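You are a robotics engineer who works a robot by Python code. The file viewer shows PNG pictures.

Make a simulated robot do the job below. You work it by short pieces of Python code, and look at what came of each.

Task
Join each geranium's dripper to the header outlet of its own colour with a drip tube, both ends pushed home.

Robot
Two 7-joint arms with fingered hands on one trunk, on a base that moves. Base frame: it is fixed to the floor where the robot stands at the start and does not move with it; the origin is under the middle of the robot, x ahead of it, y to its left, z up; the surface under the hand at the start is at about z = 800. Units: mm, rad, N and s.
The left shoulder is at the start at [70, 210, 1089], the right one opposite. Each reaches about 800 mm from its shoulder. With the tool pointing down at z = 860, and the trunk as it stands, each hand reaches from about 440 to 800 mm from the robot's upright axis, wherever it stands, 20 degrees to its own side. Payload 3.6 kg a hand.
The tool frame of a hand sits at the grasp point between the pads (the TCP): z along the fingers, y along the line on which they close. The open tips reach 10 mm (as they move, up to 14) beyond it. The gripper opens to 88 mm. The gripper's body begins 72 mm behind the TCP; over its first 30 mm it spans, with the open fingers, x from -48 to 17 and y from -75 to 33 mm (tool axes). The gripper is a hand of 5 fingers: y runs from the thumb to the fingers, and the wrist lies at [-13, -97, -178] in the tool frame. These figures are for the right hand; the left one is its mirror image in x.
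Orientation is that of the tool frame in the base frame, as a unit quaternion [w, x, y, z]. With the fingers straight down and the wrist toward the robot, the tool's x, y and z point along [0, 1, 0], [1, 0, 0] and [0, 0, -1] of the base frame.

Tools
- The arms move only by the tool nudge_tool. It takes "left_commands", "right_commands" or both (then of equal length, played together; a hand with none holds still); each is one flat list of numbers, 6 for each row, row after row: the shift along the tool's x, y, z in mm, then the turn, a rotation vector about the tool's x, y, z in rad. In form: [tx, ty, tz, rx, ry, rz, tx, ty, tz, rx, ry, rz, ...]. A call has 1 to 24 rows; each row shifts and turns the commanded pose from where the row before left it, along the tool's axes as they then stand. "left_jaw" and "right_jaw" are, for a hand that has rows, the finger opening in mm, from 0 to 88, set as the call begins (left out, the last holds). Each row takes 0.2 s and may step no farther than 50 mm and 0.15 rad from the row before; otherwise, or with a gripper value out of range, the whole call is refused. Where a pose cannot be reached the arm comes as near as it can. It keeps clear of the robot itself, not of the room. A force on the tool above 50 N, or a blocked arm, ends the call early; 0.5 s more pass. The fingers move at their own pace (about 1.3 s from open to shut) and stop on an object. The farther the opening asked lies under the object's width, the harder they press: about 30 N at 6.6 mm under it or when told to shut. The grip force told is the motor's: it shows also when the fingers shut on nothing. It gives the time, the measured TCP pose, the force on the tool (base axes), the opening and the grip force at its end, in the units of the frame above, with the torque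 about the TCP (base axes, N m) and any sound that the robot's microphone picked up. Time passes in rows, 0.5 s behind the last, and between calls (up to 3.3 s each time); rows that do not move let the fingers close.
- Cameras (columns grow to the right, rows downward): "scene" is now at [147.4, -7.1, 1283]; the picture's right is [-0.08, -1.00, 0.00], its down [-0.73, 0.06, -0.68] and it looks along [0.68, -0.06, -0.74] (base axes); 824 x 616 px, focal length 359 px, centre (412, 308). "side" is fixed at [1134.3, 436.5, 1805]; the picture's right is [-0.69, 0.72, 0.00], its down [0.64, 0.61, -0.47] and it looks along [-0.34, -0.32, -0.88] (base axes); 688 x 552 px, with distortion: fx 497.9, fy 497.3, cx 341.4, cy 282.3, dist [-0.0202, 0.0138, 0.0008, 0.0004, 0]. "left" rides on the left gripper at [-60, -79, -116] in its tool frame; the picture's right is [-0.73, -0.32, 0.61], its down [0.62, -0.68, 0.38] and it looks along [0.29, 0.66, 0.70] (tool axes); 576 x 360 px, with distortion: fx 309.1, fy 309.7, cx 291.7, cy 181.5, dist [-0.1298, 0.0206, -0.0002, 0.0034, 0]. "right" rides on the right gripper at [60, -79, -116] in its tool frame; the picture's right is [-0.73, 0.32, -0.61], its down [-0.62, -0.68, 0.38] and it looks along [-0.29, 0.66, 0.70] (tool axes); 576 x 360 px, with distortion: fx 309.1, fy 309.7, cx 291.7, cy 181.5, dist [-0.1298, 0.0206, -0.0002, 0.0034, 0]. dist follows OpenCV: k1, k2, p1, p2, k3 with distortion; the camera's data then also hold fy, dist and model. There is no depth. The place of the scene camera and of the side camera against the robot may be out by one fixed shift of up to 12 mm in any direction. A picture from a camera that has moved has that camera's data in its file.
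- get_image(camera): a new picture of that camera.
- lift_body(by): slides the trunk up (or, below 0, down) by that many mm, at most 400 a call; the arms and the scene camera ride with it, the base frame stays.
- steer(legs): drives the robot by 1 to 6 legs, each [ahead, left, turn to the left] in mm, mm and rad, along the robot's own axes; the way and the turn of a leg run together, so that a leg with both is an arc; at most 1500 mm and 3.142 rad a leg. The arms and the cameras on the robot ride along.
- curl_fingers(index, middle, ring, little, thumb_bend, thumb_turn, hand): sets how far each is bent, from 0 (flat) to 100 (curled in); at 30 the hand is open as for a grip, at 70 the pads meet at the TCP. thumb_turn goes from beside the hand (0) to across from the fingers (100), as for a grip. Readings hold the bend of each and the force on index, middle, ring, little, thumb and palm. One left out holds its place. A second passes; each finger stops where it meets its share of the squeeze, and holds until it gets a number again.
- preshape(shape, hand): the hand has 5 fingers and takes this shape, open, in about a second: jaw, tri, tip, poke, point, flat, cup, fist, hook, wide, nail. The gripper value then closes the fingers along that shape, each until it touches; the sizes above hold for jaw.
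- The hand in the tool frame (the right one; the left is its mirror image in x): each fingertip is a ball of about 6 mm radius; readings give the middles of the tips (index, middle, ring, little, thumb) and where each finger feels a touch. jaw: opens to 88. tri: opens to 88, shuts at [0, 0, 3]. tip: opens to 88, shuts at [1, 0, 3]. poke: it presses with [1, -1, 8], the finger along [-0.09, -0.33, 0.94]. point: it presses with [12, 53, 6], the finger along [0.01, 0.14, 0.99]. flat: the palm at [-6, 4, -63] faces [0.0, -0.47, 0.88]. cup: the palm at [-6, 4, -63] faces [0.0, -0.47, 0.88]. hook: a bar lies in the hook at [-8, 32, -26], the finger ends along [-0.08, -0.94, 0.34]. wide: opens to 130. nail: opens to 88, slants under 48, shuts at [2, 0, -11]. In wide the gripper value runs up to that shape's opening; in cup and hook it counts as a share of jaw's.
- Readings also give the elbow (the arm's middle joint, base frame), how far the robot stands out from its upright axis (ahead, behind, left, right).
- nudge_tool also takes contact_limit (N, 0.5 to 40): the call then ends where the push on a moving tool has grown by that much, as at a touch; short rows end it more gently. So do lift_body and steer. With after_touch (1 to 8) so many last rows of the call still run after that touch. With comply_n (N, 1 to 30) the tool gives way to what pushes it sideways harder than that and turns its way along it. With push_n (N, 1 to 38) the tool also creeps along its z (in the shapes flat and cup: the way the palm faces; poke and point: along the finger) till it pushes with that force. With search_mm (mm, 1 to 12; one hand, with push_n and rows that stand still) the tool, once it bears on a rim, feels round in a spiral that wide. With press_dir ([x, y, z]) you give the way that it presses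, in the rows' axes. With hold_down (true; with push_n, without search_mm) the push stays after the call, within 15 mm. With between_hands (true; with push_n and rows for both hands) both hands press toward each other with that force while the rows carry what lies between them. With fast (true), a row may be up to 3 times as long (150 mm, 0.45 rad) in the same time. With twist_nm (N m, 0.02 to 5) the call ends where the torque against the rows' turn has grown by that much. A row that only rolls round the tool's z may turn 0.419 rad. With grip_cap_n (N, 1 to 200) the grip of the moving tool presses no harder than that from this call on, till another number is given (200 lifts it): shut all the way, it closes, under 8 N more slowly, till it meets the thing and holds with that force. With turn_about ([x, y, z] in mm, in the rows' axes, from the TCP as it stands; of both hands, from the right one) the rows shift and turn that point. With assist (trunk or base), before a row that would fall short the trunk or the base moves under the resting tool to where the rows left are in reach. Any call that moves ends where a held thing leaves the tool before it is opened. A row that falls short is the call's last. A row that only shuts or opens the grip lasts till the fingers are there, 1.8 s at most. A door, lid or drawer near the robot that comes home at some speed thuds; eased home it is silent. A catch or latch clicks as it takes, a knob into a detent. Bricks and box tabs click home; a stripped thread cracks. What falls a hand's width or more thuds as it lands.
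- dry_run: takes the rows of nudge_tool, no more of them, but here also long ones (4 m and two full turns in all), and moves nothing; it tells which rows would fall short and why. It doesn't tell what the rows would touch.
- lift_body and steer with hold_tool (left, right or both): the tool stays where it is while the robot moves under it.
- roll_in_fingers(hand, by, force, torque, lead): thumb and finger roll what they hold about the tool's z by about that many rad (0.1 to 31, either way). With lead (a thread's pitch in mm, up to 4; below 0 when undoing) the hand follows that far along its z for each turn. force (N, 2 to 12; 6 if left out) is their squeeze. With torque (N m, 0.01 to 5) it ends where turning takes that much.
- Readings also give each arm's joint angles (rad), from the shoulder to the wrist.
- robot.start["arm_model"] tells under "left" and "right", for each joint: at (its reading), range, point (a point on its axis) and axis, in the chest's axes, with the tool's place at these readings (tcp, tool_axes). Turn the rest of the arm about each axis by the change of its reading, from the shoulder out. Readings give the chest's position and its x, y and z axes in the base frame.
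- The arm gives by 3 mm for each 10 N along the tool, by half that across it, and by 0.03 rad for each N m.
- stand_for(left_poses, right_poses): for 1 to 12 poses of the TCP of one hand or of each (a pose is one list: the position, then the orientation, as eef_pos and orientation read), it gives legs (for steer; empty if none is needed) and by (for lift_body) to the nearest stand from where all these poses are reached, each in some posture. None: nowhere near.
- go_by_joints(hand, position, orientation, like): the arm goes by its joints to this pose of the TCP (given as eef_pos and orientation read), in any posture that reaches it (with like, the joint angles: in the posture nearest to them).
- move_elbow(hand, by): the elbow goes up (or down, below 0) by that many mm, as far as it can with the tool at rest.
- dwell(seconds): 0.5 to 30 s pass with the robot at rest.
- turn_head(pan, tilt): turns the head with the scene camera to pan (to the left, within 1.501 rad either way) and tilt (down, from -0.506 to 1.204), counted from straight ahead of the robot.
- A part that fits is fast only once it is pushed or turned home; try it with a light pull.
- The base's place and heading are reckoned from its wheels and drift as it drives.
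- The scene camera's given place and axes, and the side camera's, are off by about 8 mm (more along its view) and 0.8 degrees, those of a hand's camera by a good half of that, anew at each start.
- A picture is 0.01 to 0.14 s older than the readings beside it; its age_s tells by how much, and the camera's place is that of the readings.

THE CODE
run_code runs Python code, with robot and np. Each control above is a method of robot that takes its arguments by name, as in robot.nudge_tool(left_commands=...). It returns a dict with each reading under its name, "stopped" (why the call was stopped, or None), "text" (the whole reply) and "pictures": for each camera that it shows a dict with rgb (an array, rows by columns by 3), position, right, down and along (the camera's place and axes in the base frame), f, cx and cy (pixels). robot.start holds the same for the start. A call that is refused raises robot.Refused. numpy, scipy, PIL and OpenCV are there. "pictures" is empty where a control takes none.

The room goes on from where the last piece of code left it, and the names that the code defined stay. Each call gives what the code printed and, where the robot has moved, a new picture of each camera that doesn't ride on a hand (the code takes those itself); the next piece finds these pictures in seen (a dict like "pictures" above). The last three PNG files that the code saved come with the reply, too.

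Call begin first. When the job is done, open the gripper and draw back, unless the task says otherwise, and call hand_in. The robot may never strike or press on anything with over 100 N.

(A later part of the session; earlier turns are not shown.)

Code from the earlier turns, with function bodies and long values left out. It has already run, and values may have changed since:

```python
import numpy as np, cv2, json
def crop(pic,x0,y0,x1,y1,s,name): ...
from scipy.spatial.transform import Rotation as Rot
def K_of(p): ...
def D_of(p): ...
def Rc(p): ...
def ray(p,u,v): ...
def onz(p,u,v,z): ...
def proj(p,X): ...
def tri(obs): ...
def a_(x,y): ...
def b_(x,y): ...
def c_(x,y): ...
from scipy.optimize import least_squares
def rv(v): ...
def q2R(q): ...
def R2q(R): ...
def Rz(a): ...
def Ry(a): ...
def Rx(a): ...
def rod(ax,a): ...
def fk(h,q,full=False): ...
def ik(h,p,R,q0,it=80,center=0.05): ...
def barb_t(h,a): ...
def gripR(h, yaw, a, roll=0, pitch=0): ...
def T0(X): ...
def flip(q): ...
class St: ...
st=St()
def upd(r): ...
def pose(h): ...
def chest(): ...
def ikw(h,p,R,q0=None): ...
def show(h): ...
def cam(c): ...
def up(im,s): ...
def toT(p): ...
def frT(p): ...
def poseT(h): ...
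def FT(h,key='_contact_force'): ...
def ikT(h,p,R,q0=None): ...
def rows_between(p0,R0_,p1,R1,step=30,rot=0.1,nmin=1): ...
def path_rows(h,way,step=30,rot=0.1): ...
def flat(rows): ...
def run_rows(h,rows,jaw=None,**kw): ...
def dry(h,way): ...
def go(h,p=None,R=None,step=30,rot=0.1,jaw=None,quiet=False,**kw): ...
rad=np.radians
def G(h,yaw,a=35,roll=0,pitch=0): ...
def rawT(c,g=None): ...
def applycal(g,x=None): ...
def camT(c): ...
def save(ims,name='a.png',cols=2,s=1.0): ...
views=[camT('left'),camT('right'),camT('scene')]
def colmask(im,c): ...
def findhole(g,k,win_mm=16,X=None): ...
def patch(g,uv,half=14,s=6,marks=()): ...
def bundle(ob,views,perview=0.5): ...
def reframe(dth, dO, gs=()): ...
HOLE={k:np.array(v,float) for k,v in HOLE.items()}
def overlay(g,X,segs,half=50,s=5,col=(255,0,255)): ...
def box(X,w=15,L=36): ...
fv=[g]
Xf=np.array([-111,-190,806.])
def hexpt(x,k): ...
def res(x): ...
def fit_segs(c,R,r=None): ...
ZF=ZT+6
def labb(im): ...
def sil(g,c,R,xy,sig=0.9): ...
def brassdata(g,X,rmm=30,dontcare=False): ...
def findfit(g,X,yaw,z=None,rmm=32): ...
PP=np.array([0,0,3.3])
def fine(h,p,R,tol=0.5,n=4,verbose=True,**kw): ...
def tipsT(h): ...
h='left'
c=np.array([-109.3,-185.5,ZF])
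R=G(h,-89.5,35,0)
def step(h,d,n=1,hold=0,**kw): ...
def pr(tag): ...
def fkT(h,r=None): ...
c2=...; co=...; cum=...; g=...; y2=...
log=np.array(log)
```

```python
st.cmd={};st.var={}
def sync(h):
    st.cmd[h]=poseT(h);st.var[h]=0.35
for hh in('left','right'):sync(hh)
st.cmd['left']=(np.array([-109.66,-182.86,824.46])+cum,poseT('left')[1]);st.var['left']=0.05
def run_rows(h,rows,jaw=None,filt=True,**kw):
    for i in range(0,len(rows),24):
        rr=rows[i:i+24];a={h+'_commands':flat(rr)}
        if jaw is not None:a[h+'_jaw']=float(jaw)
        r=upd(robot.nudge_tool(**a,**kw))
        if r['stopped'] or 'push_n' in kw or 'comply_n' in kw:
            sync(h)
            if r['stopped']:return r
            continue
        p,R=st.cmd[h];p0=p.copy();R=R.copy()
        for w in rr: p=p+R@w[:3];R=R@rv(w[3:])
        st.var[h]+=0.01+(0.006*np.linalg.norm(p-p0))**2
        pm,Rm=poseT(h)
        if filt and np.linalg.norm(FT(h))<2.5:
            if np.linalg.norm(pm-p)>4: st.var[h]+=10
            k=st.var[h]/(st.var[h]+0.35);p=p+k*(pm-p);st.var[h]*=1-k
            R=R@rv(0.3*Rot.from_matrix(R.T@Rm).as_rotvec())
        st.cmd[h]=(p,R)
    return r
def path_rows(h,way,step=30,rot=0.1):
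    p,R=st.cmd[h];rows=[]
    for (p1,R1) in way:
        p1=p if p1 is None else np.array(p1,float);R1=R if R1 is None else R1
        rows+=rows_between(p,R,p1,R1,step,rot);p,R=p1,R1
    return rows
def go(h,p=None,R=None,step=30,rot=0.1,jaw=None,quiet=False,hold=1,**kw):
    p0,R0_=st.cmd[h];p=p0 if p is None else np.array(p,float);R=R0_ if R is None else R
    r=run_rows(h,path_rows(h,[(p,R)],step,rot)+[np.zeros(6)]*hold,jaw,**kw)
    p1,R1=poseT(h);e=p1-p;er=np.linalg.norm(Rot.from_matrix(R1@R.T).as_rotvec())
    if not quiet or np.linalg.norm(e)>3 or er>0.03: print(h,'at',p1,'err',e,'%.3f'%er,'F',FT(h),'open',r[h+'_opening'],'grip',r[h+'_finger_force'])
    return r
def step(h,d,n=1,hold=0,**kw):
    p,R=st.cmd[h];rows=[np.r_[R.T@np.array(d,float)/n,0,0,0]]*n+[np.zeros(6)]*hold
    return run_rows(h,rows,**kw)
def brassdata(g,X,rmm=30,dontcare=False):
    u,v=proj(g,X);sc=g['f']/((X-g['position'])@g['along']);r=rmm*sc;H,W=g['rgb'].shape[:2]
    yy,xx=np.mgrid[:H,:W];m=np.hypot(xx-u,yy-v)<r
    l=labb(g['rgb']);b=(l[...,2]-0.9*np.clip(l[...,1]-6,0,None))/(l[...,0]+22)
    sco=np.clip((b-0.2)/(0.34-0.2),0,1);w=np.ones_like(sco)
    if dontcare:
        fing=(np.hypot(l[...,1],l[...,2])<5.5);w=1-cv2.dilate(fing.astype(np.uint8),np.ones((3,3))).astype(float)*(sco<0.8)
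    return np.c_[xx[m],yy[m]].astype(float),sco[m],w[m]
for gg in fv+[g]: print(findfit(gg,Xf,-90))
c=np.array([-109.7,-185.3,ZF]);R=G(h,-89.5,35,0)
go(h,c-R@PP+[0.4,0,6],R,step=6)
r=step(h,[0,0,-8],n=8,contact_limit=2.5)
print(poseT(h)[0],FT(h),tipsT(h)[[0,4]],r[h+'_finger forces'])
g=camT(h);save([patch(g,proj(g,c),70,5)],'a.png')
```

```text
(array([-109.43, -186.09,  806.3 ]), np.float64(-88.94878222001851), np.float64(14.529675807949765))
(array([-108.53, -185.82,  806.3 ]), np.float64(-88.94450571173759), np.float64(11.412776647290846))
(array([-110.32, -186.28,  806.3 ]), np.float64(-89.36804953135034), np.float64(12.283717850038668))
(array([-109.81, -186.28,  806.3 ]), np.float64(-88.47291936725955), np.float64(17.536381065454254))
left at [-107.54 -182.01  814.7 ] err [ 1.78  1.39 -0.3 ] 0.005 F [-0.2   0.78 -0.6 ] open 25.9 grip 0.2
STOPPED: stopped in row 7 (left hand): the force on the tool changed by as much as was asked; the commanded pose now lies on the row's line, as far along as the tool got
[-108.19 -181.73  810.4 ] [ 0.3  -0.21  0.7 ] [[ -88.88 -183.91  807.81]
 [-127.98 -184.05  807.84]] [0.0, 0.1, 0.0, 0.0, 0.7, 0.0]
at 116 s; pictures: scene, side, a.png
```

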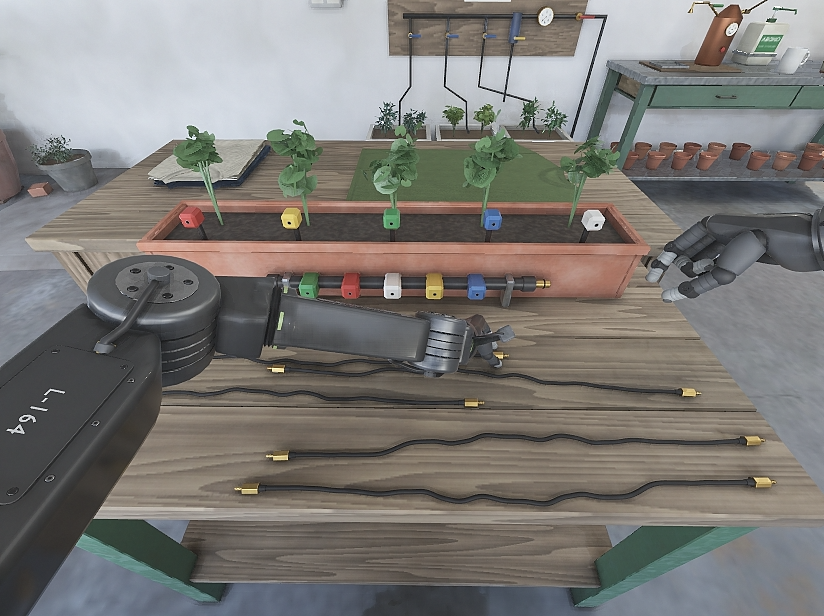

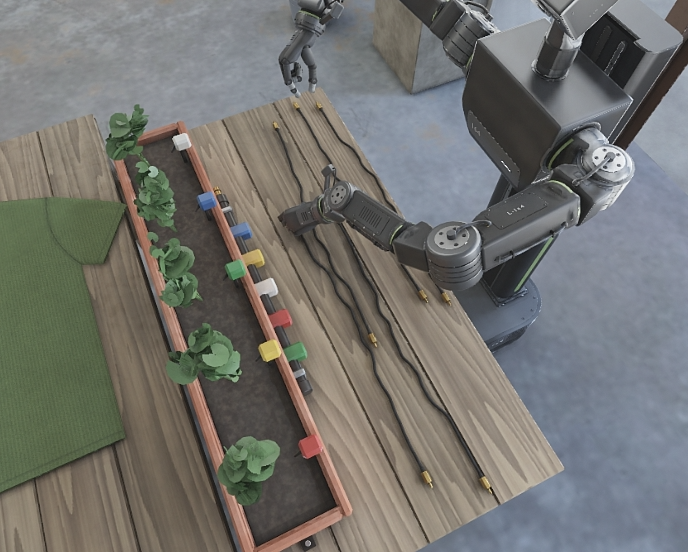

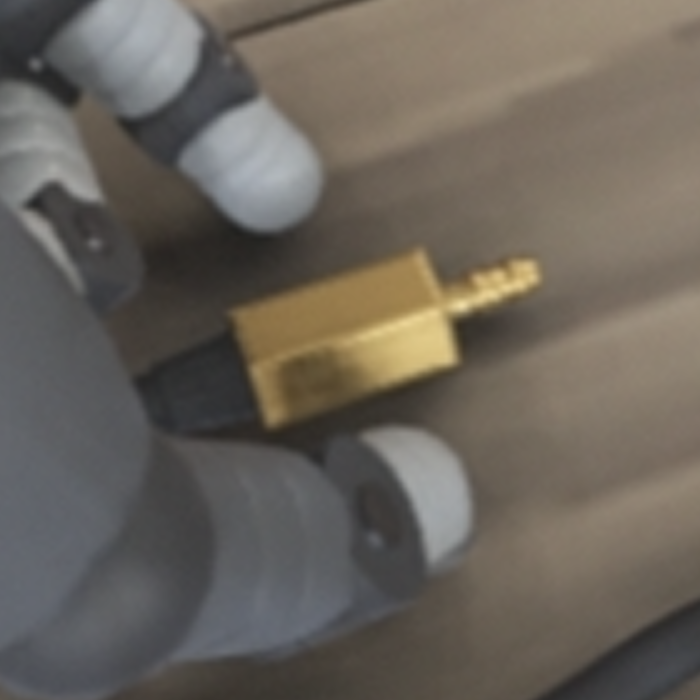

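```python
step(h,[-1.0,-0.8,0.4],hold=1)
def fstat(h):
    r=st.r;print('open',r[h+'_opening'],'grip',r[h+'_finger_force'],'ff',r[h+'_finger forces'],'tips',np.array(r[h+'_fingertips'])[[0,4]].tolist(),'F',FT(h),'pos',poseT(h)[0])
ims=[]
def snap(h,half=50,s=5):
    g=camT(h);p,R=g['tool'];ims.append(patch(g,proj(g,p+R@(PP+8*barb_t(h,rad(35)))),half,s));return g
step(h,[0,0,0],n=4,jaw=0,grip_cap_n=10);fstat(h);snap(h)
step(h,[0,0,0],n=4,jaw=0,grip_cap_n=30);fstat(h);snap(h)
step(h,[0,0,20],n=4,hold=1);fstat(h);snap(h)
save(ims,'a.png',cols=3);print(st.r['text'])
```

```text
open 6.8 grip 9.9 ff [6.2, 0.1, 0.0, 0.0, 5.4, 0.0] tips [[-1.1, 4.7, 2.3], [-0.8, -6.7, 0.6]] F [ 0.05 -1.49  2.2 ] pos [-109.38 -183.06  811.8 ]
open 5.7 grip 13.3 ff [12.0, 0.0, 0.1, 0.1, 11.0, 0.0] tips [[-1.1, 4.7, 2.3], [-1.0, -6.0, 1.2]] F [-0.61  0.73  2.  ] pos [-109.44 -183.19  811.5 ]
open 6.6 grip 13.3 ff [11.6, 0.0, 0.1, 0.0, 10.0, 0.1] tips [[-1.1, 4.7, 2.3], [-1.0, -6.0, 1.2]] F [ 0.48 -0.13 -0.1 ] pos [-110.08 -184.3   831.1 ]
time: 121.4
left_eef_pos: [704.4, -129.7, 831.1]
left_orientation: [0.171, 0.786, 0.539, -0.25]
left_contact_force: [0.4, -0.3, -0.1]
left_moment: [-0.01, -0.01, 0.0]
left_opening: 6.6
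left_finger_force: 13.3
left_shape: tip
left_bend: [71.0, 100.0, 100.0, 100.0, 67.0, 100.0]
left_finger forces: [11.6, 0.0, 0.1, 0.0, 10.0, 0.1]
left_fingertips: [[-1.1, 4.7, 2.3], [6.9, -2.0, -49.4], [20.3, -3.1, -54.8], [31.1, -4.0, -60.3], [-1.0, -6.0, 1.2]]
left_touch: [[-0.7, 4.6, 5.8], -, -, -, [-1.5, -5.0, 1.9]]
left_joint angles: [1.541, 0.14, -1.927, 1.545, -2.492, 0.728, -0.974]
left_elbow: [679.4, 286.4, 1070.0]
right_eef_pos: [565.2, -208.3, 1048.6]
right_orientation: [-0.169, 0.786, 0.542, 0.245]
right_contact_force: [-0.6, 0.6, -0.5]
right_moment: [-0.03, -0.01, 0.01]
right_opening: 19.1
right_finger_force: 0.0
right_shape: tip
right_bend: [60.0, 93.0, 95.0, 96.0, 61.0, 100.0]
right_finger forces: [0.0, 0.0, 0.0, 0.0, 0.0, 0.0]
right_fingertips: [[-0.1, 15.4, 4.4], [-7.0, -2.5, -39.0], [-20.1, -5.8, -46.5], [-30.4, -6.8, -52.5], [0.3, -16.1, 2.4]]
right_joint angles: [2.238, 1.571, -1.895, 2.143, -1.346, 1.002, -2.334]
right_elbow: [153.5, -311.8, 1102.1]
left joints allow a turn about the tool's z of: [2.094, -1.571]
trunk travel left (down, up): [-629.0, 311.0]
robot x, y, heading: [241.2, 207.8, -0.362]
stands out: [583.0, 267.0, 290.0, 583.0]
chest position: [247.9, 203.8, 1092.0]
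chest axes: [[0.9363, -0.3512, -0.0025], [0.3512, 0.9363, 0.0016], [0.0018, -0.0024, 1.0]]
head pan, tilt: [0.0, 0.752]
at 121 s; pictures: scene, side, a.png
```

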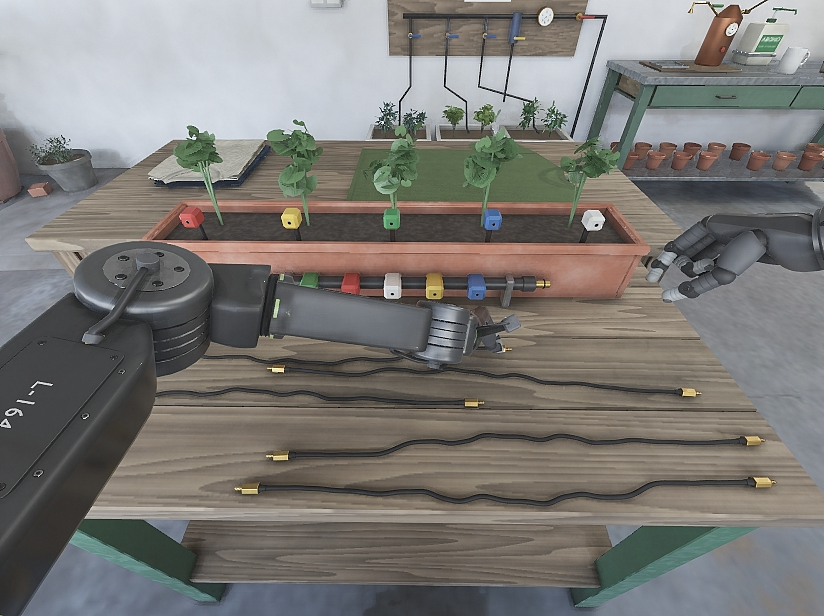

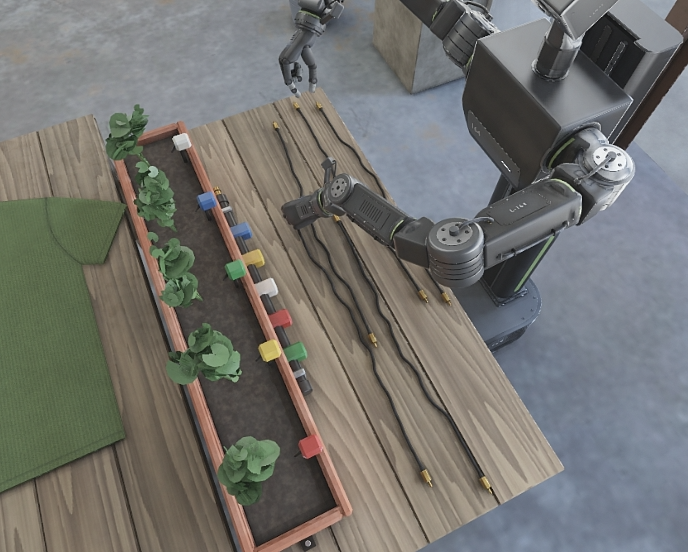

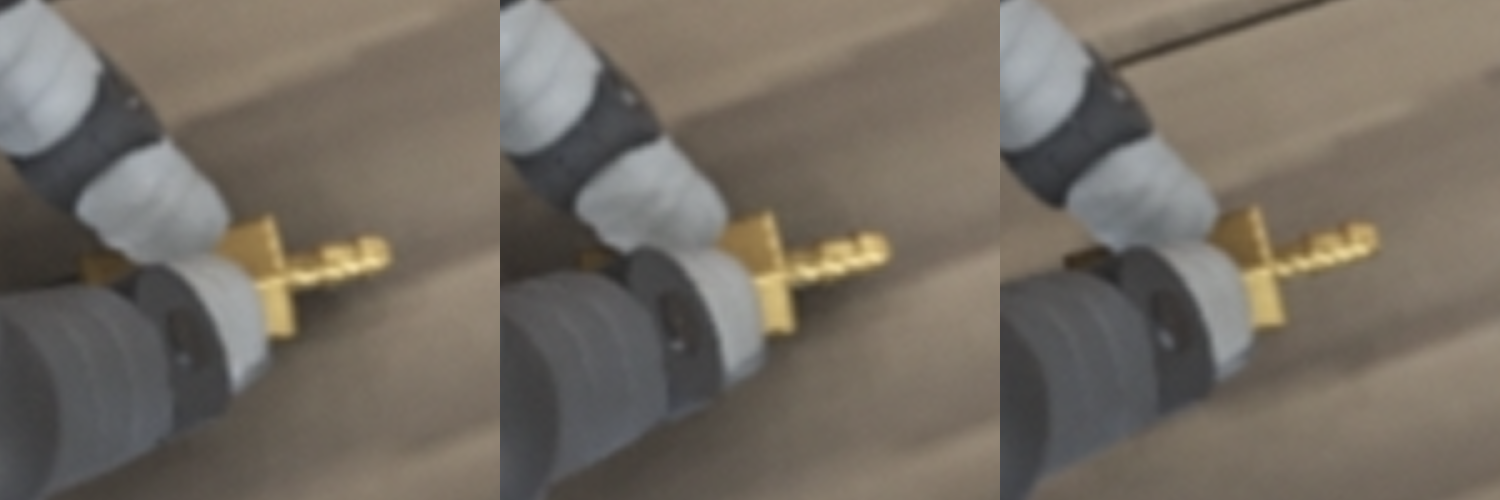

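```python
def camrel(h):
    g=camT(h);p,R=g['tool'];return R.T@(g['position']-p),R.T@Rc(g),g
st.rel={}
for hh in('left','right'):
    ts=[];Rs=[]
    for v in views:
        if v['name']==hh:
            g=applycal(v);p,R=g['tool'];ts.append(R.T@(g['position']-p));Rs.append(R.T@Rc(g))
    st.rel[hh]=(np.mean(ts,0),Rot.from_matrix(Rs).mean().as_matrix());print(hh,st.rel[hh][0],np.std(ts,0))
def viewpose(h,X,R,uv,dist):
    t,Rr=st.rel[h];d=np.array([(uv[0]-291.7)/309,(uv[1]-181.5)/309,1]);d/=np.linalg.norm(d)
    dw=R@Rr@d;cp=np.array(X)-dw*dist;return cp-R@t,dw
step('left',[0,10,50],n=5,hold=1)
pL,RL=st.cmd['left'];Xp=pL+RL@PP;print(Xp)
for yaw,a,roll,uv in [(90,35,0,(120,150)),(90,60,0,(120,150)),(90,60,20,(120,150)),(90,60,0,(80,100)),(110,60,20,(100,150))]:
    R=G('right',yaw,a,roll);p,dw=viewpose('right',Xp,R,uv,170);q,e,mg,_=ikT('right',p,R);print(yaw,a,roll,uv,p,dw,e,mg)
```

```text
left [ -65.55  -77.77 -115.88] [0.56 1.05 0.8 ]
right [  60.14  -83.74 -114.25] [1.06 0.8  0.75]
[-110.15 -175.34  878.91]
90 35 0 (120, 150) [-107.76 -264.48  856.53] [ 0.48  0.62 -0.62] 3.2936663518689556e-13 0.6670797344198811
90 60 0 (120, 150) [-107.76 -246.67  820.96] [ 0.48  0.82 -0.3 ] 2.0482103825071298e-13 0.1812129263026403
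90 60 20 (120, 150) [-127.73 -246.67  823.63] [ 0.35  0.82 -0.45] 3.163882528773722e-13 0.3746812602193694
90 60 0 (80, 100) [-111.36 -251.5   795.21] [ 0.5   0.85 -0.15] 7.772510039382357e-13 0.0904323328920591
110 60 20 (100, 150) [ -97.62 -251.38  817.64] [ 0.02  0.91 -0.41] 6.657972222393132e-13 0.035949717530228575
at 123 s; pictures: scene, side
```

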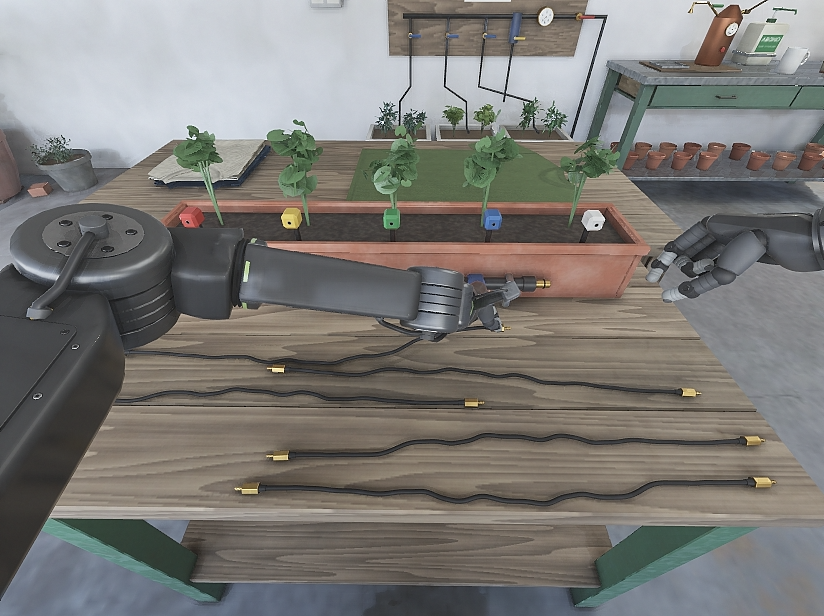

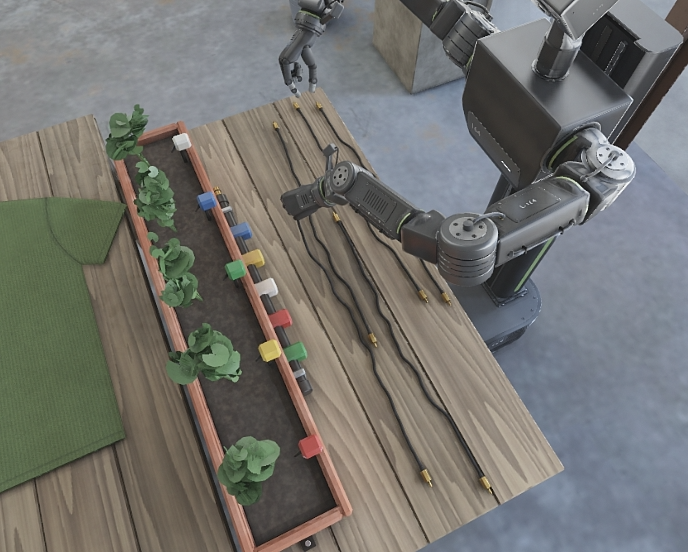

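```python
step('left',[0,15,45],n=5,hold=1)
pL,RL=st.cmd['left'];Xp=pL+RL@PP
R=G('right',95,60,10);p,dw=viewpose('right',Xp,R,(120,150),170);print(p,dw)
go('right',p+[0,-60,40],R);go('right',p,R)
gR=camT('right');gL=camT('left');fstat('left')
T=tipsT('left')[[0,4]]
def circ(g,X,r):
    d=X-g['position'];d/=np.linalg.norm(d);a=np.cross(d,[0.3,0.1,1]);a/=np.linalg.norm(a);b=np.cross(d,a);t=np.linspace(0,6.2832,25)
    return X+r*(np.outer(np.cos(t),a)+np.outer(np.sin(t),b))
save([overlay(g,Xp,[circ(g,t,6) for t in T],60,6) for g in(gL,gR)],'a.png');save([gR],'b.png',s=2)
```

```text
[-111.6  -232.31  866.38] [ 0.35  0.86 -0.38]
right at [-110.63 -292.41  906.7 ] err [ 0.97 -0.1   0.32] 0.004 F [ 0.63 -0.5  -0.1 ] open 19.1 grip 0.0
right at [-113.19 -232.38  865.8 ] err [-1.59 -0.07 -0.58] 0.005 F [ 0.35 -0.08  0.  ] open 19.1 grip 0.1
open 6.6 grip 13.4 ff [11.5, 0.0, 0.0, 0.0, 9.9, 0.0] tips [[-1.1, 4.7, 2.3], [-1.0, -6.0, 1.2]] F [-0.15 -0.17 -0.3 ] pos [-110.2  -158.88  926.1 ]
at 128 s; pictures: scene, side, a.png, b.png
```

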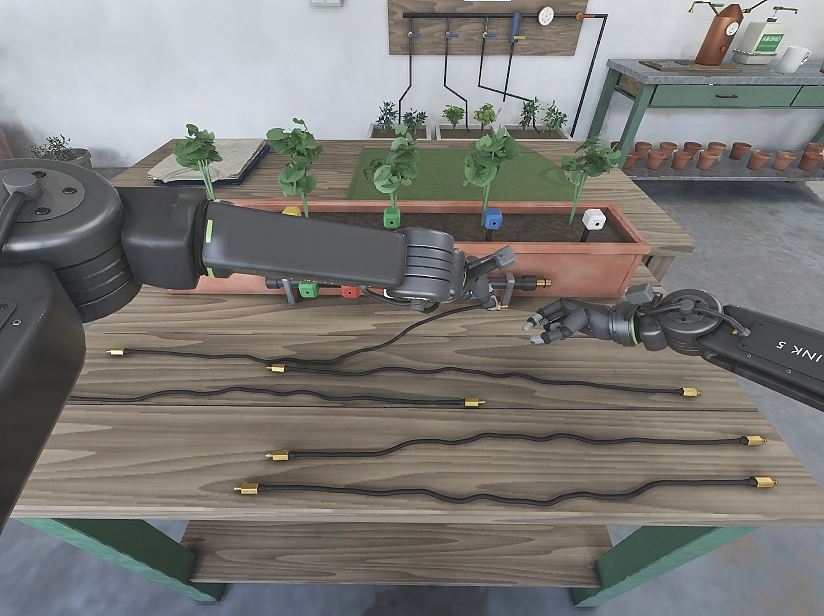

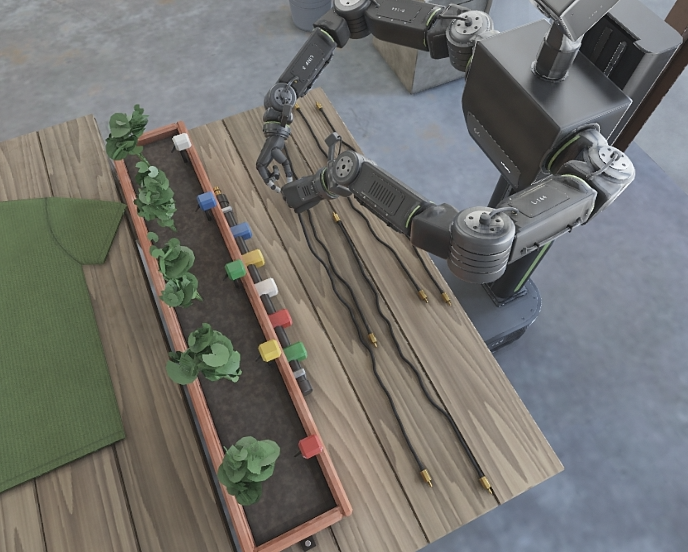

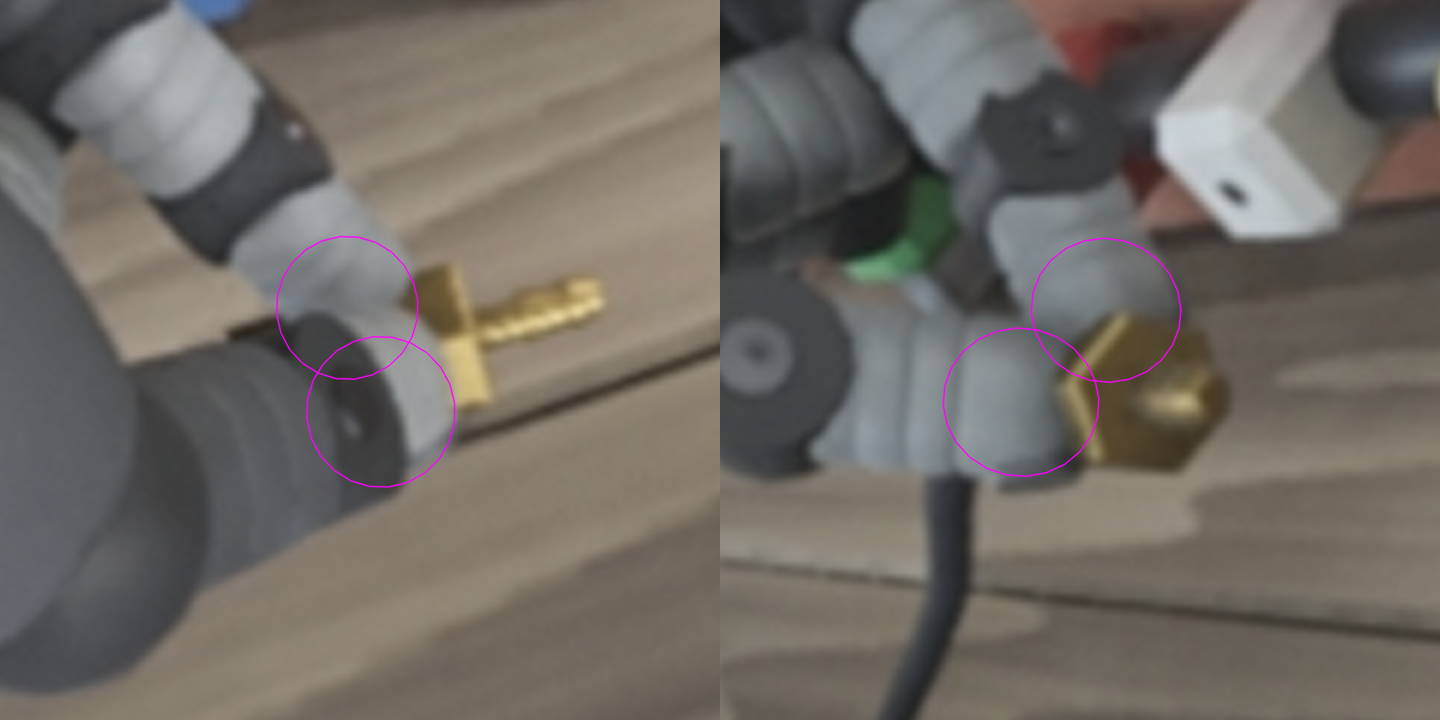

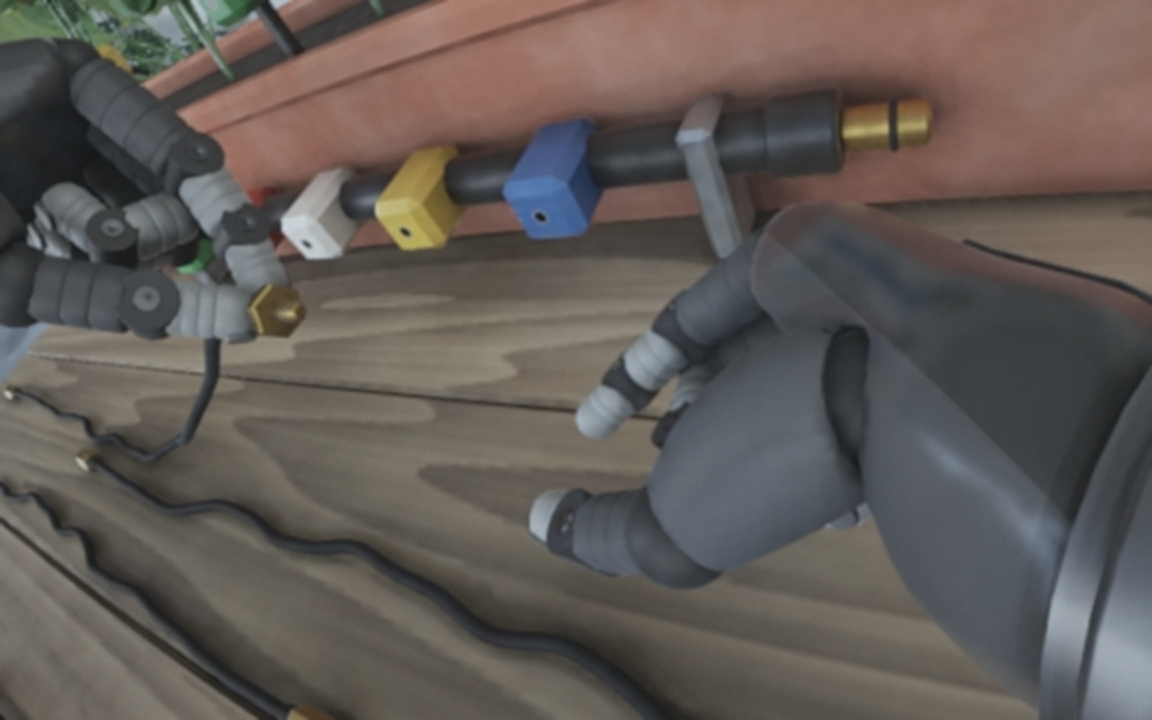

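```python
def axisR(yaw,pitch,roll): return Rz(rad(yaw))@Ry(-rad(pitch))@Rx(rad(roll))
def fitheld(gs,c0,yaw0,pitch0,roll0=0,rmm=26,prior=None,rolls=(0,30)):
    dat=[brassdata(g,c0+axisR(yaw0,pitch0,0)@[6,0,0],rmm,True) for g in gs];best=None
    for r0 in rolls:
        x=np.r_[c0,yaw0,pitch0,roll0+r0]
        for sig in (2.5,0.9):
            def res(x):
                R=axisR(*x[3:]);o=[(sil(g,x[:3],R,d[0],sig)-d[1])*d[2] for g,d in zip(gs,dat)]
                o.append((x[:3]-c0)/6)
                if prior is not None:o.append(prior(x))
                return np.concatenate(o)
            s=least_squares(res,x,x_scale=[1,1,1,3,3,10]);x=s.x
        if best is None or s.cost<best.cost:best=s
    return best.x,best.cost
x,co=fitheld([gL,gR],Xp+[0,-3,-3],-100,20);print(x,co)
pT,RT=gL['tool'];print('centre in tool',RT.T@(x[:3]-pT),'axis in tool',RT.T@axisR(*x[3:])[:,0])
save([overlay(g,Xp,fit_segs(x[:3],axisR(*x[3:])),50,7) for g in(gL,gR)],'a.png')
```

```text
[-109.24 -159.98  920.46 -102.46   20.34   -1.01] 54.97519234621383
centre in tool [2.34 0.95 5.25] axis in tool [-0.95 -0.21  0.24]
at 128 s; pictures: a.png
```

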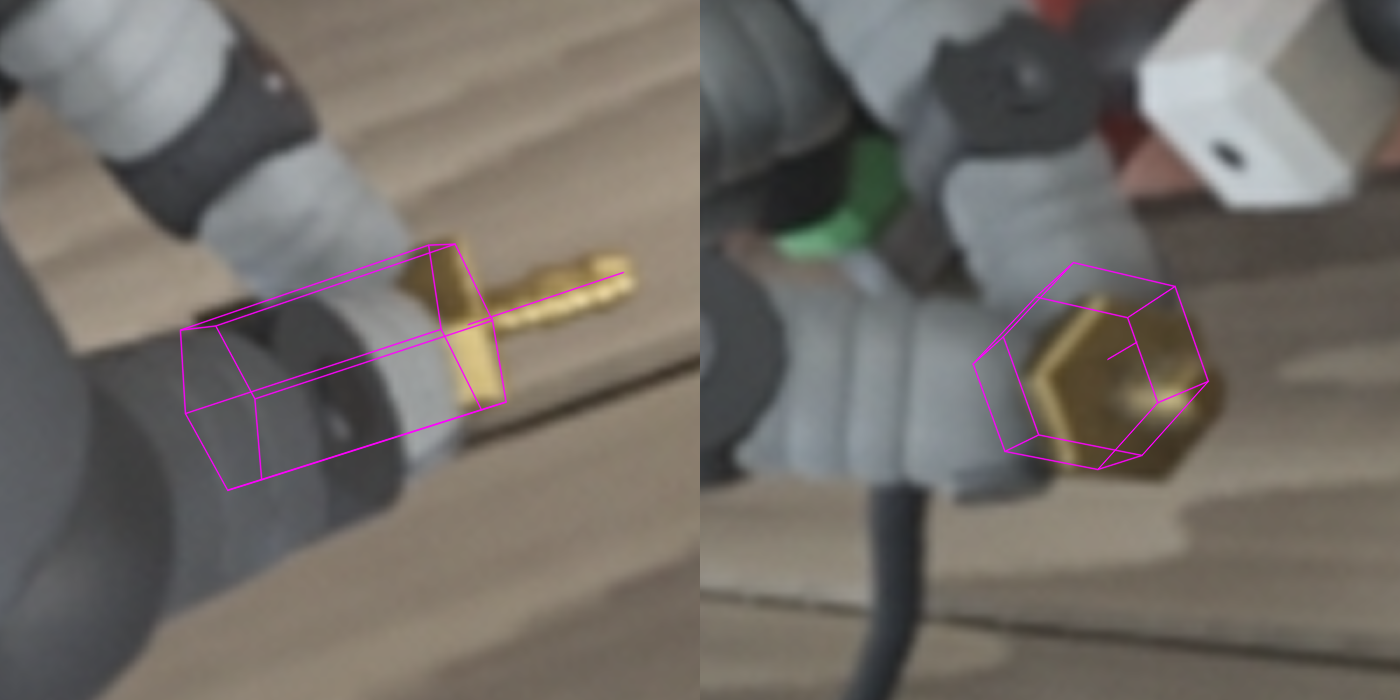

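```python
def px(g,X,xy,half,s): return proj(g,X)+(np.array(xy,float)-half*s)/s
tip,e1=tri([(gL,*px(gL,Xp,(604,295),60,6)),(gR,*px(gR,Xp,(1182-720,400),60,6))])
root,e2=tri([(gL,*px(gL,Xp,(474,334),60,6)),(gR,*px(gR,Xp,(1153-720,393),60,6))])
ax=(tip-root);print(tip,e1,root,e2,np.linalg.norm(ax));ax/=np.linalg.norm(ax);print(ax)
print('tool: tip',RT.T@(tip-pT),'root',RT.T@(root-pT),'centre',RT.T@(root-10*ax-pT),'axis',RT.T@ax)
l=labb(gR['rgb']);u,v=px(gR,Xp,(1153-720,393),60,6).round().astype(int);print(l[v,u-12:u+20:2].round().T)
```

```text
[-114.11 -181.2   925.22] [1.36 1.36] [-111.21 -170.47  922.01] [0.84 0.84] 11.571155880441918
[-0.25 -0.93  0.28]
tool: tip [-17.72  -4.09  13.55] root [-7.11 -1.11 10.02] centre [2.05 1.47 6.96] axis [-0.92 -0.26  0.31]
[[42. 30. 31. 31. 32. 39. 48. 53. 57. 54. 31. 26. 29. 40. 40. 41.]
 [ 1.  2.  2.  2.  1.  1.  0. -1. -2. -0.  2.  3.  2.  2.  2.  1.]
 [23. 18. 17. 17. 14. 14. 17. 18. 23. 24. 20. 15. 11.  7.  6.  6.]]
at 128 s; pictures: none, as the robot has not moved
```

```python
def alignR(h,bt,roll,target=(1,0,0)):
    bt=np.array(bt,float)/np.linalg.norm(bt);a=np.degrees(np.arctan2(bt[2],abs(bt[0])))
    R=G(h,0,a,0);b=R@bt;t=np.array(target,float);t/=np.linalg.norm(t);w=np.cross(b,[1,0,0]);n=np.linalg.norm(w)
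    if n>1e-9:R=rv(w/n*np.arctan2(n,b[0]))@R
    R=Rx(rad(roll)*(1 if h=='right' else -1))@R
    w=np.cross([1,0,0],t);n=np.linalg.norm(w)
    if n>1e-9:R=rv(w/n*np.arctan2(n,t[0]))@R
    return R
bt=RT.T@ax;tt=RT.T@(tip-pT)
for k in('hy','hr'):
  for dy in (0,150,300):
    for roll in (15,25,37,50):
        R=alignR('left',bt,roll);p=HOLE[k]+[12,dy,0]-R@tt;q,e,mg,pts=ikT('left',p,R);print(k,dy,roll,'%.1f %.2f'%(e,mg),q,(R@st.rel['left'][0]).round())
```

```text
hy 0 15 95.5 0.00 [ 1.61 -0.34 -2.24  0.33 -1.34  1.41 -0.49] [ 45. -32. 144.]
hy 0 25 18.6 0.00 [ 1.65 -0.34 -2.29  0.41 -1.13  1.41 -0.5 ] [ 45.  -7. 147.]
hy 0 37 0.0 0.11 [ 1.68 -0.21 -2.19  0.55 -1.06  1.31 -0.51] [ 45.  24. 146.]
hy 0 50 0.0 0.28 [ 1.68 -0.02 -2.07  0.78 -1.05  1.13 -0.49] [ 45.  56. 137.]
hy 150 15 0.0 0.04 [ 1.81 -0.02 -2.39  0.87 -1.22  1.37 -0.45] [ 45. -32. 144.]
hy 150 25 0.0 0.14 [ 1.82  0.1  -2.31  0.96 -1.2   1.28 -0.47] [ 45.  -7. 147.]
hy 150 37 0.0 0.24 [ 1.8   0.23 -2.21  1.03 -1.16  1.18 -0.52] [ 45.  24. 146.]
hy 150 50 0.0 0.33 [ 1.75  0.37 -2.1   1.07 -1.08  1.09 -0.62] [ 45.  56. 137.]
hy 300 15 0.0 0.12 [ 1.85  0.35 -2.35  1.08 -1.42  1.3  -0.56] [ 45. -32. 144.]
hy 300 25 0.0 0.18 [ 1.84  0.44 -2.28  1.08 -1.34  1.24 -0.64] [ 45.  -7. 147.]
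hy 300 37 0.0 0.23 [ 1.8   0.53 -2.21  1.05 -1.21  1.18 -0.77] [ 45.  24. 146.]
hy 300 50 0.0 0.27 [ 1.75  0.6  -2.14  0.99 -1.03  1.15 -0.95] [ 45.  56. 137.]
hr 0 15 0.0 0.05 [ 1.82  0.   -2.39  0.9  -1.23  1.36 -0.45] [ 45. -32. 144.]
hr 0 25 0.0 0.14 [ 1.82  0.12 -2.31  0.98 -1.21  1.27 -0.47] [ 45.  -7. 147.]
hr 0 37 0.0 0.24 [ 1.8   0.26 -2.21  1.04 -1.16  1.18 -0.53] [ 45.  24. 146.]
hr 0 50 0.0 0.32 [ 1.75  0.39 -2.11  1.07 -1.08  1.09 -0.64] [ 45.  56. 137.]
hr 150 15 0.0 0.12 [ 1.85  0.37 -2.35  1.08 -1.43  1.3  -0.57] [ 45. -32. 144.]
hr 150 25 0.0 0.18 [ 1.83  0.46 -2.28  1.07 -1.35  1.24 -0.66] [ 45.  -7. 147.]
hr 150 37 0.0 0.23 [ 1.8   0.55 -2.21  1.04 -1.21  1.18 -0.8 ] [ 45.  24. 146.]
hr 150 50 0.0 0.26 [ 1.74  0.61 -2.14  0.97 -1.02  1.15 -0.98] [ 45.  56. 137.]
hr 300 15 0.0 0.16 [ 1.77  0.61 -2.26  0.91 -1.54  1.25 -0.89] [ 45. -32. 144.]
hr 300 25 0.0 0.19 [ 1.75  0.64 -2.22  0.81 -1.37  1.23 -1.05] [ 45.  -7. 147.]
hr 300 37 0.0 0.16 [ 1.69  0.63 -2.19  0.62 -1.11  1.25 -1.28] [ 45.  24. 146.]
hr 300 50 16.5 0.00 [ 1.51  0.48 -2.17  0.09 -0.76  1.41 -1.61] [ 45.  56. 137.]
at 128 s; pictures: none, as the robot has not moved
```

```python
go('right',[-140,-330,900],G('right',90,50,10))
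R=alignR('left',bt,40)
go('left',[-110,-100,900],G('left',-50,30,15),step=15,rot=0.06);fstat('left')
go('left',np.array([-70,-80,870])-R@tt,R,step=15,rot=0.06);fstat('left')
gL=camT('left');pT,RT=gL['tool'];Xp=pT+RT@PP
Rv=G('right',80,55,0);p,dw=viewpose('right',Xp,Rv,(150,170),190);print(p,dw,ikT('right',p,Rv)[1:3])
save([overlay(gL,Xp,[np.array([pT+RT@tt,pT+RT@(tt-12*bt)])],60,6)],'a.png')
```

```text
right at [-141.11 -327.19  901.5 ] err [-1.11  2.81  1.5 ] 0.002 F [ 0.7  -0.15 -0.7 ] open 19.1 grip 0.0
left at [-110.51  -99.36  899.1 ] err [-0.51  0.64 -0.9 ] 0.002 F [-0.21 -0.83  0.4 ] open 6.6 grip 13.6
open 6.6 grip 13.6 ff [11.4, 0.1, 0.0, 0.1, 10.0, 0.1] tips [[-1.1, 4.7, 2.3], [-1.0, -6.0, 1.2]] F [-0.21 -0.83  0.4 ] pos [-110.51  -99.36  899.1 ]
STOPPED: stopped in row 21 (left hand): the held thing left the tool; the commanded pose is now the measured one
left at [-92.49 -78.52 878.1 ] err [-1.06 -2.04  1.59] 0.020 F [-0.26 -0.43  0.2 ] open 0.2 grip 12.4
open 0.2 grip 12.4 ff [0.0, 0.1, 0.0, 0.0, 0.1, 0.0] tips [[-1.1, 3.9, 4.0], [1.0, -6.1, 3.2]] F [-0.26 -0.43  0.2 ] pos [-92.49 -78.52 878.1 ]
[-114.46 -160.36  846.84] [ 0.61  0.65 -0.45] (np.float64(3.433669355837083e-13), np.float64(0.43372220061868516))
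at 137 s; pictures: scene, side, a.png
```

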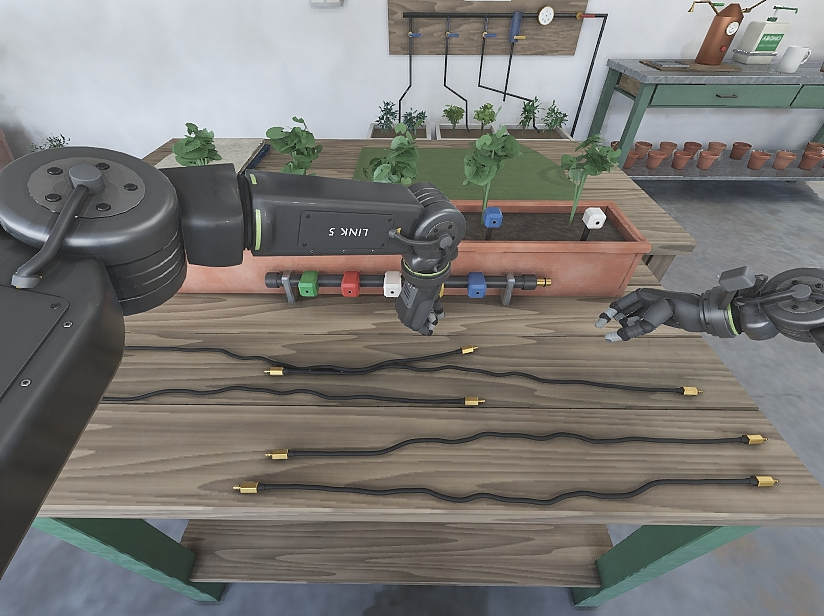

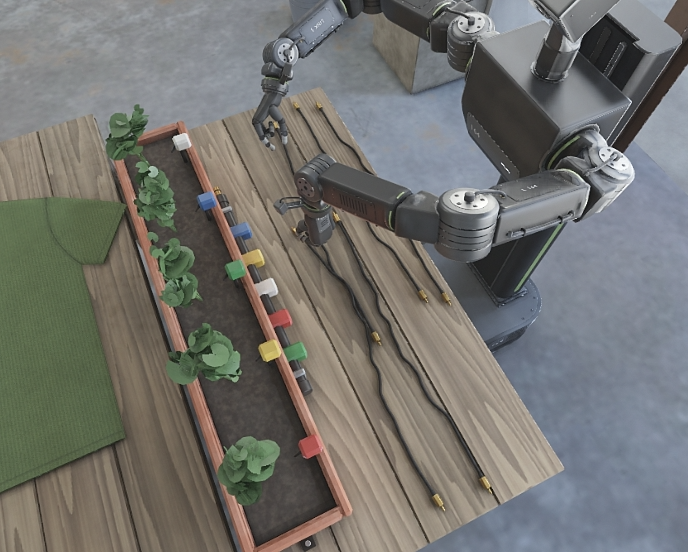

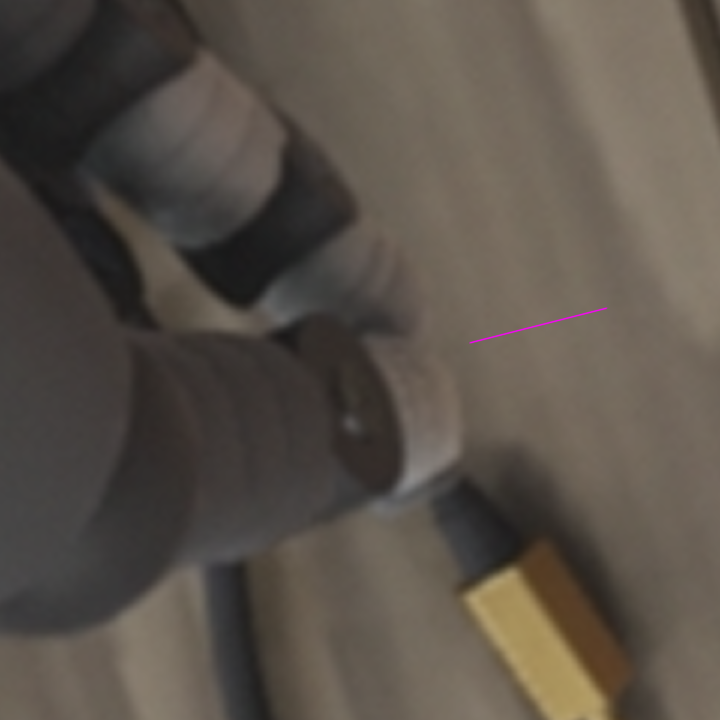

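```python
sync('left')
go('left',[-120,-90,900],G('left',-80,20,0),jaw=30)
upd(robot.preshape(shape='tri',hand='left'))
g=camT('scene');X=onz(g,468,350,ZF);print(X)
go('left',X+[-5,25,50],G('left',-75,10,0),jaw=30)
g=camT('left');c,y,co=findfit(g,X,None);print(c,y,co)
Rv=G('right',100,55,0);p,dw=viewpose('right',c,Rv,(260,230),230);print(p,dw,ikT('right',p,Rv)[1:3])
save([overlay(g,c,fit_segs(c,Rz(rad(y))),70,5)],'a.png');fstat('left');print(st.r['left_fingertips'])
```

```text
left at [-119.27  -90.77  899.1 ] err [ 0.73 -0.77 -0.9 ] 0.004 F [ 1.11 -0.1  -0.5 ] open 30.4 grip 0.1
[-101.92 -137.08  806.3 ]
left at [-106.73 -110.88  856.7 ] err [0.19 1.2  0.4 ] 0.008 F [-0.04 -0.98 -0.5 ] open 32.9 grip 0.2
[-100.18 -134.94  806.3 ] 287.78068956885227 8.769657733807879
[-123.36 -191.24  856.28] [ 0.41  0.56 -0.72] (np.float64(4.1725782164361504e-13), np.float64(0.27504363613583394))
open 32.9 grip 0.2 ff [0.0, 0.0, 0.1, 0.0, 0.1, 0.1] tips [[-6.1, 21.3, 2.5], [-0.1, -23.3, 1.5]] F [-0.04 -0.98 -0.5 ] pos [-106.73 -110.88  856.7 ]
[[-6.1, 21.3, 2.5], [7.0, 22.6, 4.0], [21.0, -5.8, -46.9], [30.8, -7.0, -52.0], [-0.1, -23.3, 1.5]]
at 144 s; pictures: scene, side, a.png
```

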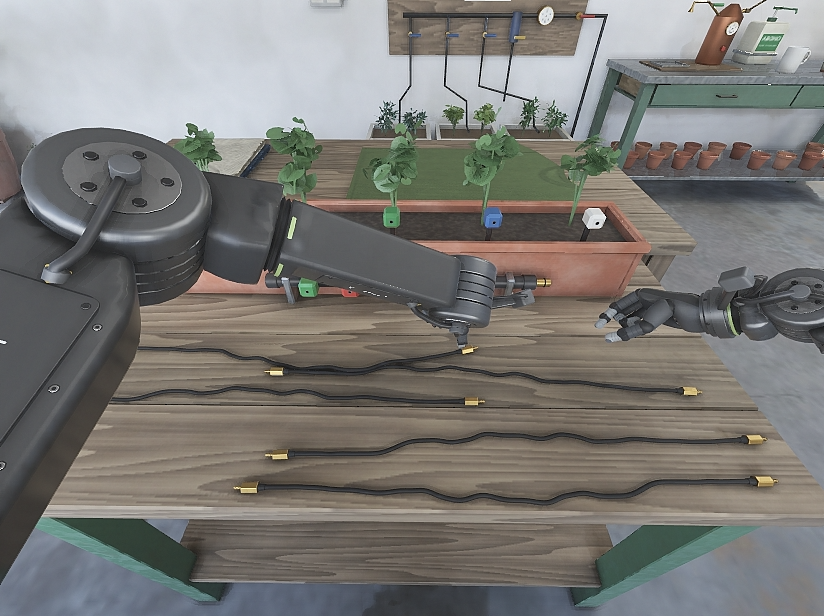

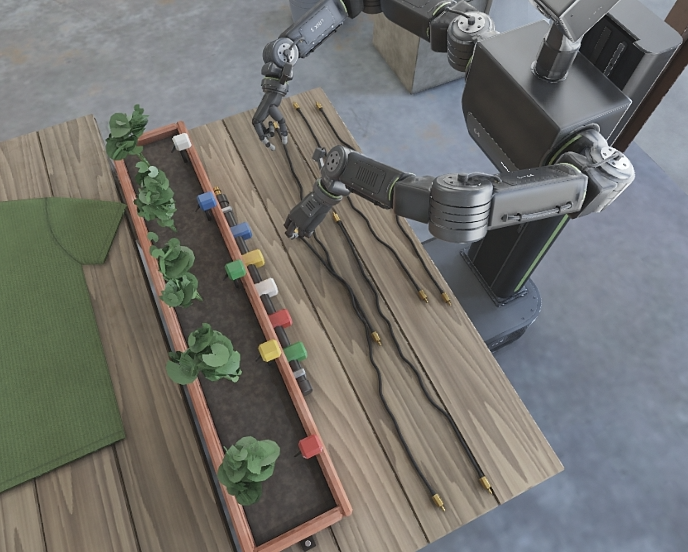

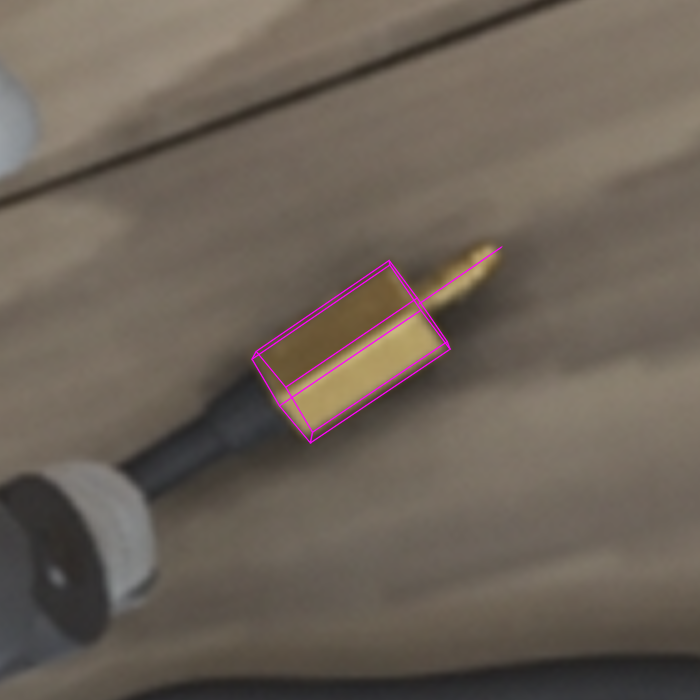

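```python
y=y-360
h='left';R=G(h,y,0,0);b=Rz(rad(y))[:,0]
go(h,c-2*b-R@PP+[0,0,20],R,jaw=26)
g=camT(h);c2,y2,co=findfit(g,c,y);print(c2,y2,co)
c=(c+c2)/2
Rv=G('right',90,60,0);p,dw=viewpose('right',c,Rv,(200,260),220);print(p,dw,ikT('right',p,Rv)[1:3])
go('right',p,Rv)
go(h,c-2*b-R@PP+[0,0,6],R,step=6)
r=step(h,[0,0,-8],n=8,contact_limit=2.5);fstat(h)
ims=[]
def snap2(X,half=40,s=6):
    gs=[camT('left'),camT('right')]
    for g in gs: ims.append(patch(g,proj(g,X),half,s))
    return gs
snap2(c)
r=step(h,[0,0,0],n=3,push_n=3);fstat(h)
r=step(h,[0,0,0],n=6,jaw=0,grip_cap_n=6,push_n=3);fstat(h);print(r['left_fingertips'],r['left_touch']);snap2(c)
save(ims,'a.png',cols=2)
```

```text
left at [ -99.65 -132.7   829.7 ] err [1.14 0.34 0.1 ] 0.007 F [-0.15  0.37 -0.5 ] open 25.3 grip 0.2
[-100.63 -132.43  806.3 ] -72.44123102463878 22.540331130017652
[ -95.91 -213.54  838.51] [ 0.36  0.68 -0.64] (np.float64(3.0245575524782074e-13), np.float64(0.3211176945304435))
right at [ -96.25 -212.61  836.8 ] err [-0.34  0.93 -1.71] 0.004 F [ 0.56  0.22 -0.5 ] open 19.1 grip 0.0
left at [-102.24 -131.57  814.7 ] err [-1.23  0.21 -0.9 ] 0.004 F [-0.17  0.15 -0.7 ] open 25.4 grip 0.0
STOPPED: stopped in row 6 (left hand): the force on the tool changed by as much as was asked; the commanded pose now lies on the row's line, as far along as the tool got
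open 26.3 grip 0.1 ff [0.1, 0.3, 0.0, 0.0, 0.0, 0.0] tips [[-8.1, 18.7, 3.4], [-0.4, -20.1, 2.4]] F [ 0.72 -0.47  0.6 ] pos [-103.19 -131.08  810.2 ]
open 26.4 grip 0.1 ff [2.1, 1.5, 0.0, 0.0, 0.1, 0.0] tips [[-8.0, 18.7, 2.9], [-0.4, -20.1, 2.4]] F [ 0.7  -0.69  3.2 ] pos [-102.96 -131.1   809.9 ]
open 9.3 grip 5.9 ff [2.5, 3.8, 0.0, 0.1, 6.1, 0.0] tips [[-6.8, 8.1, 3.5], [0.6, -12.1, 2.5]] F [-0.87 -0.24  2.3 ] pos [-103.88 -132.32  810.2 ]
[[-6.8, 8.1, 3.5], [6.3, 8.8, 2.4], [21.1, -5.6, -51.7], [30.0, -5.8, -56.0], [0.6, -12.1, 2.5]] [[-7.1, 4.1, 3.3], [5.9, 5.0, 4.2], None, None, [-0.2, -8.9, 4.6]]
at 152 s; pictures: scene, side, a.png
```

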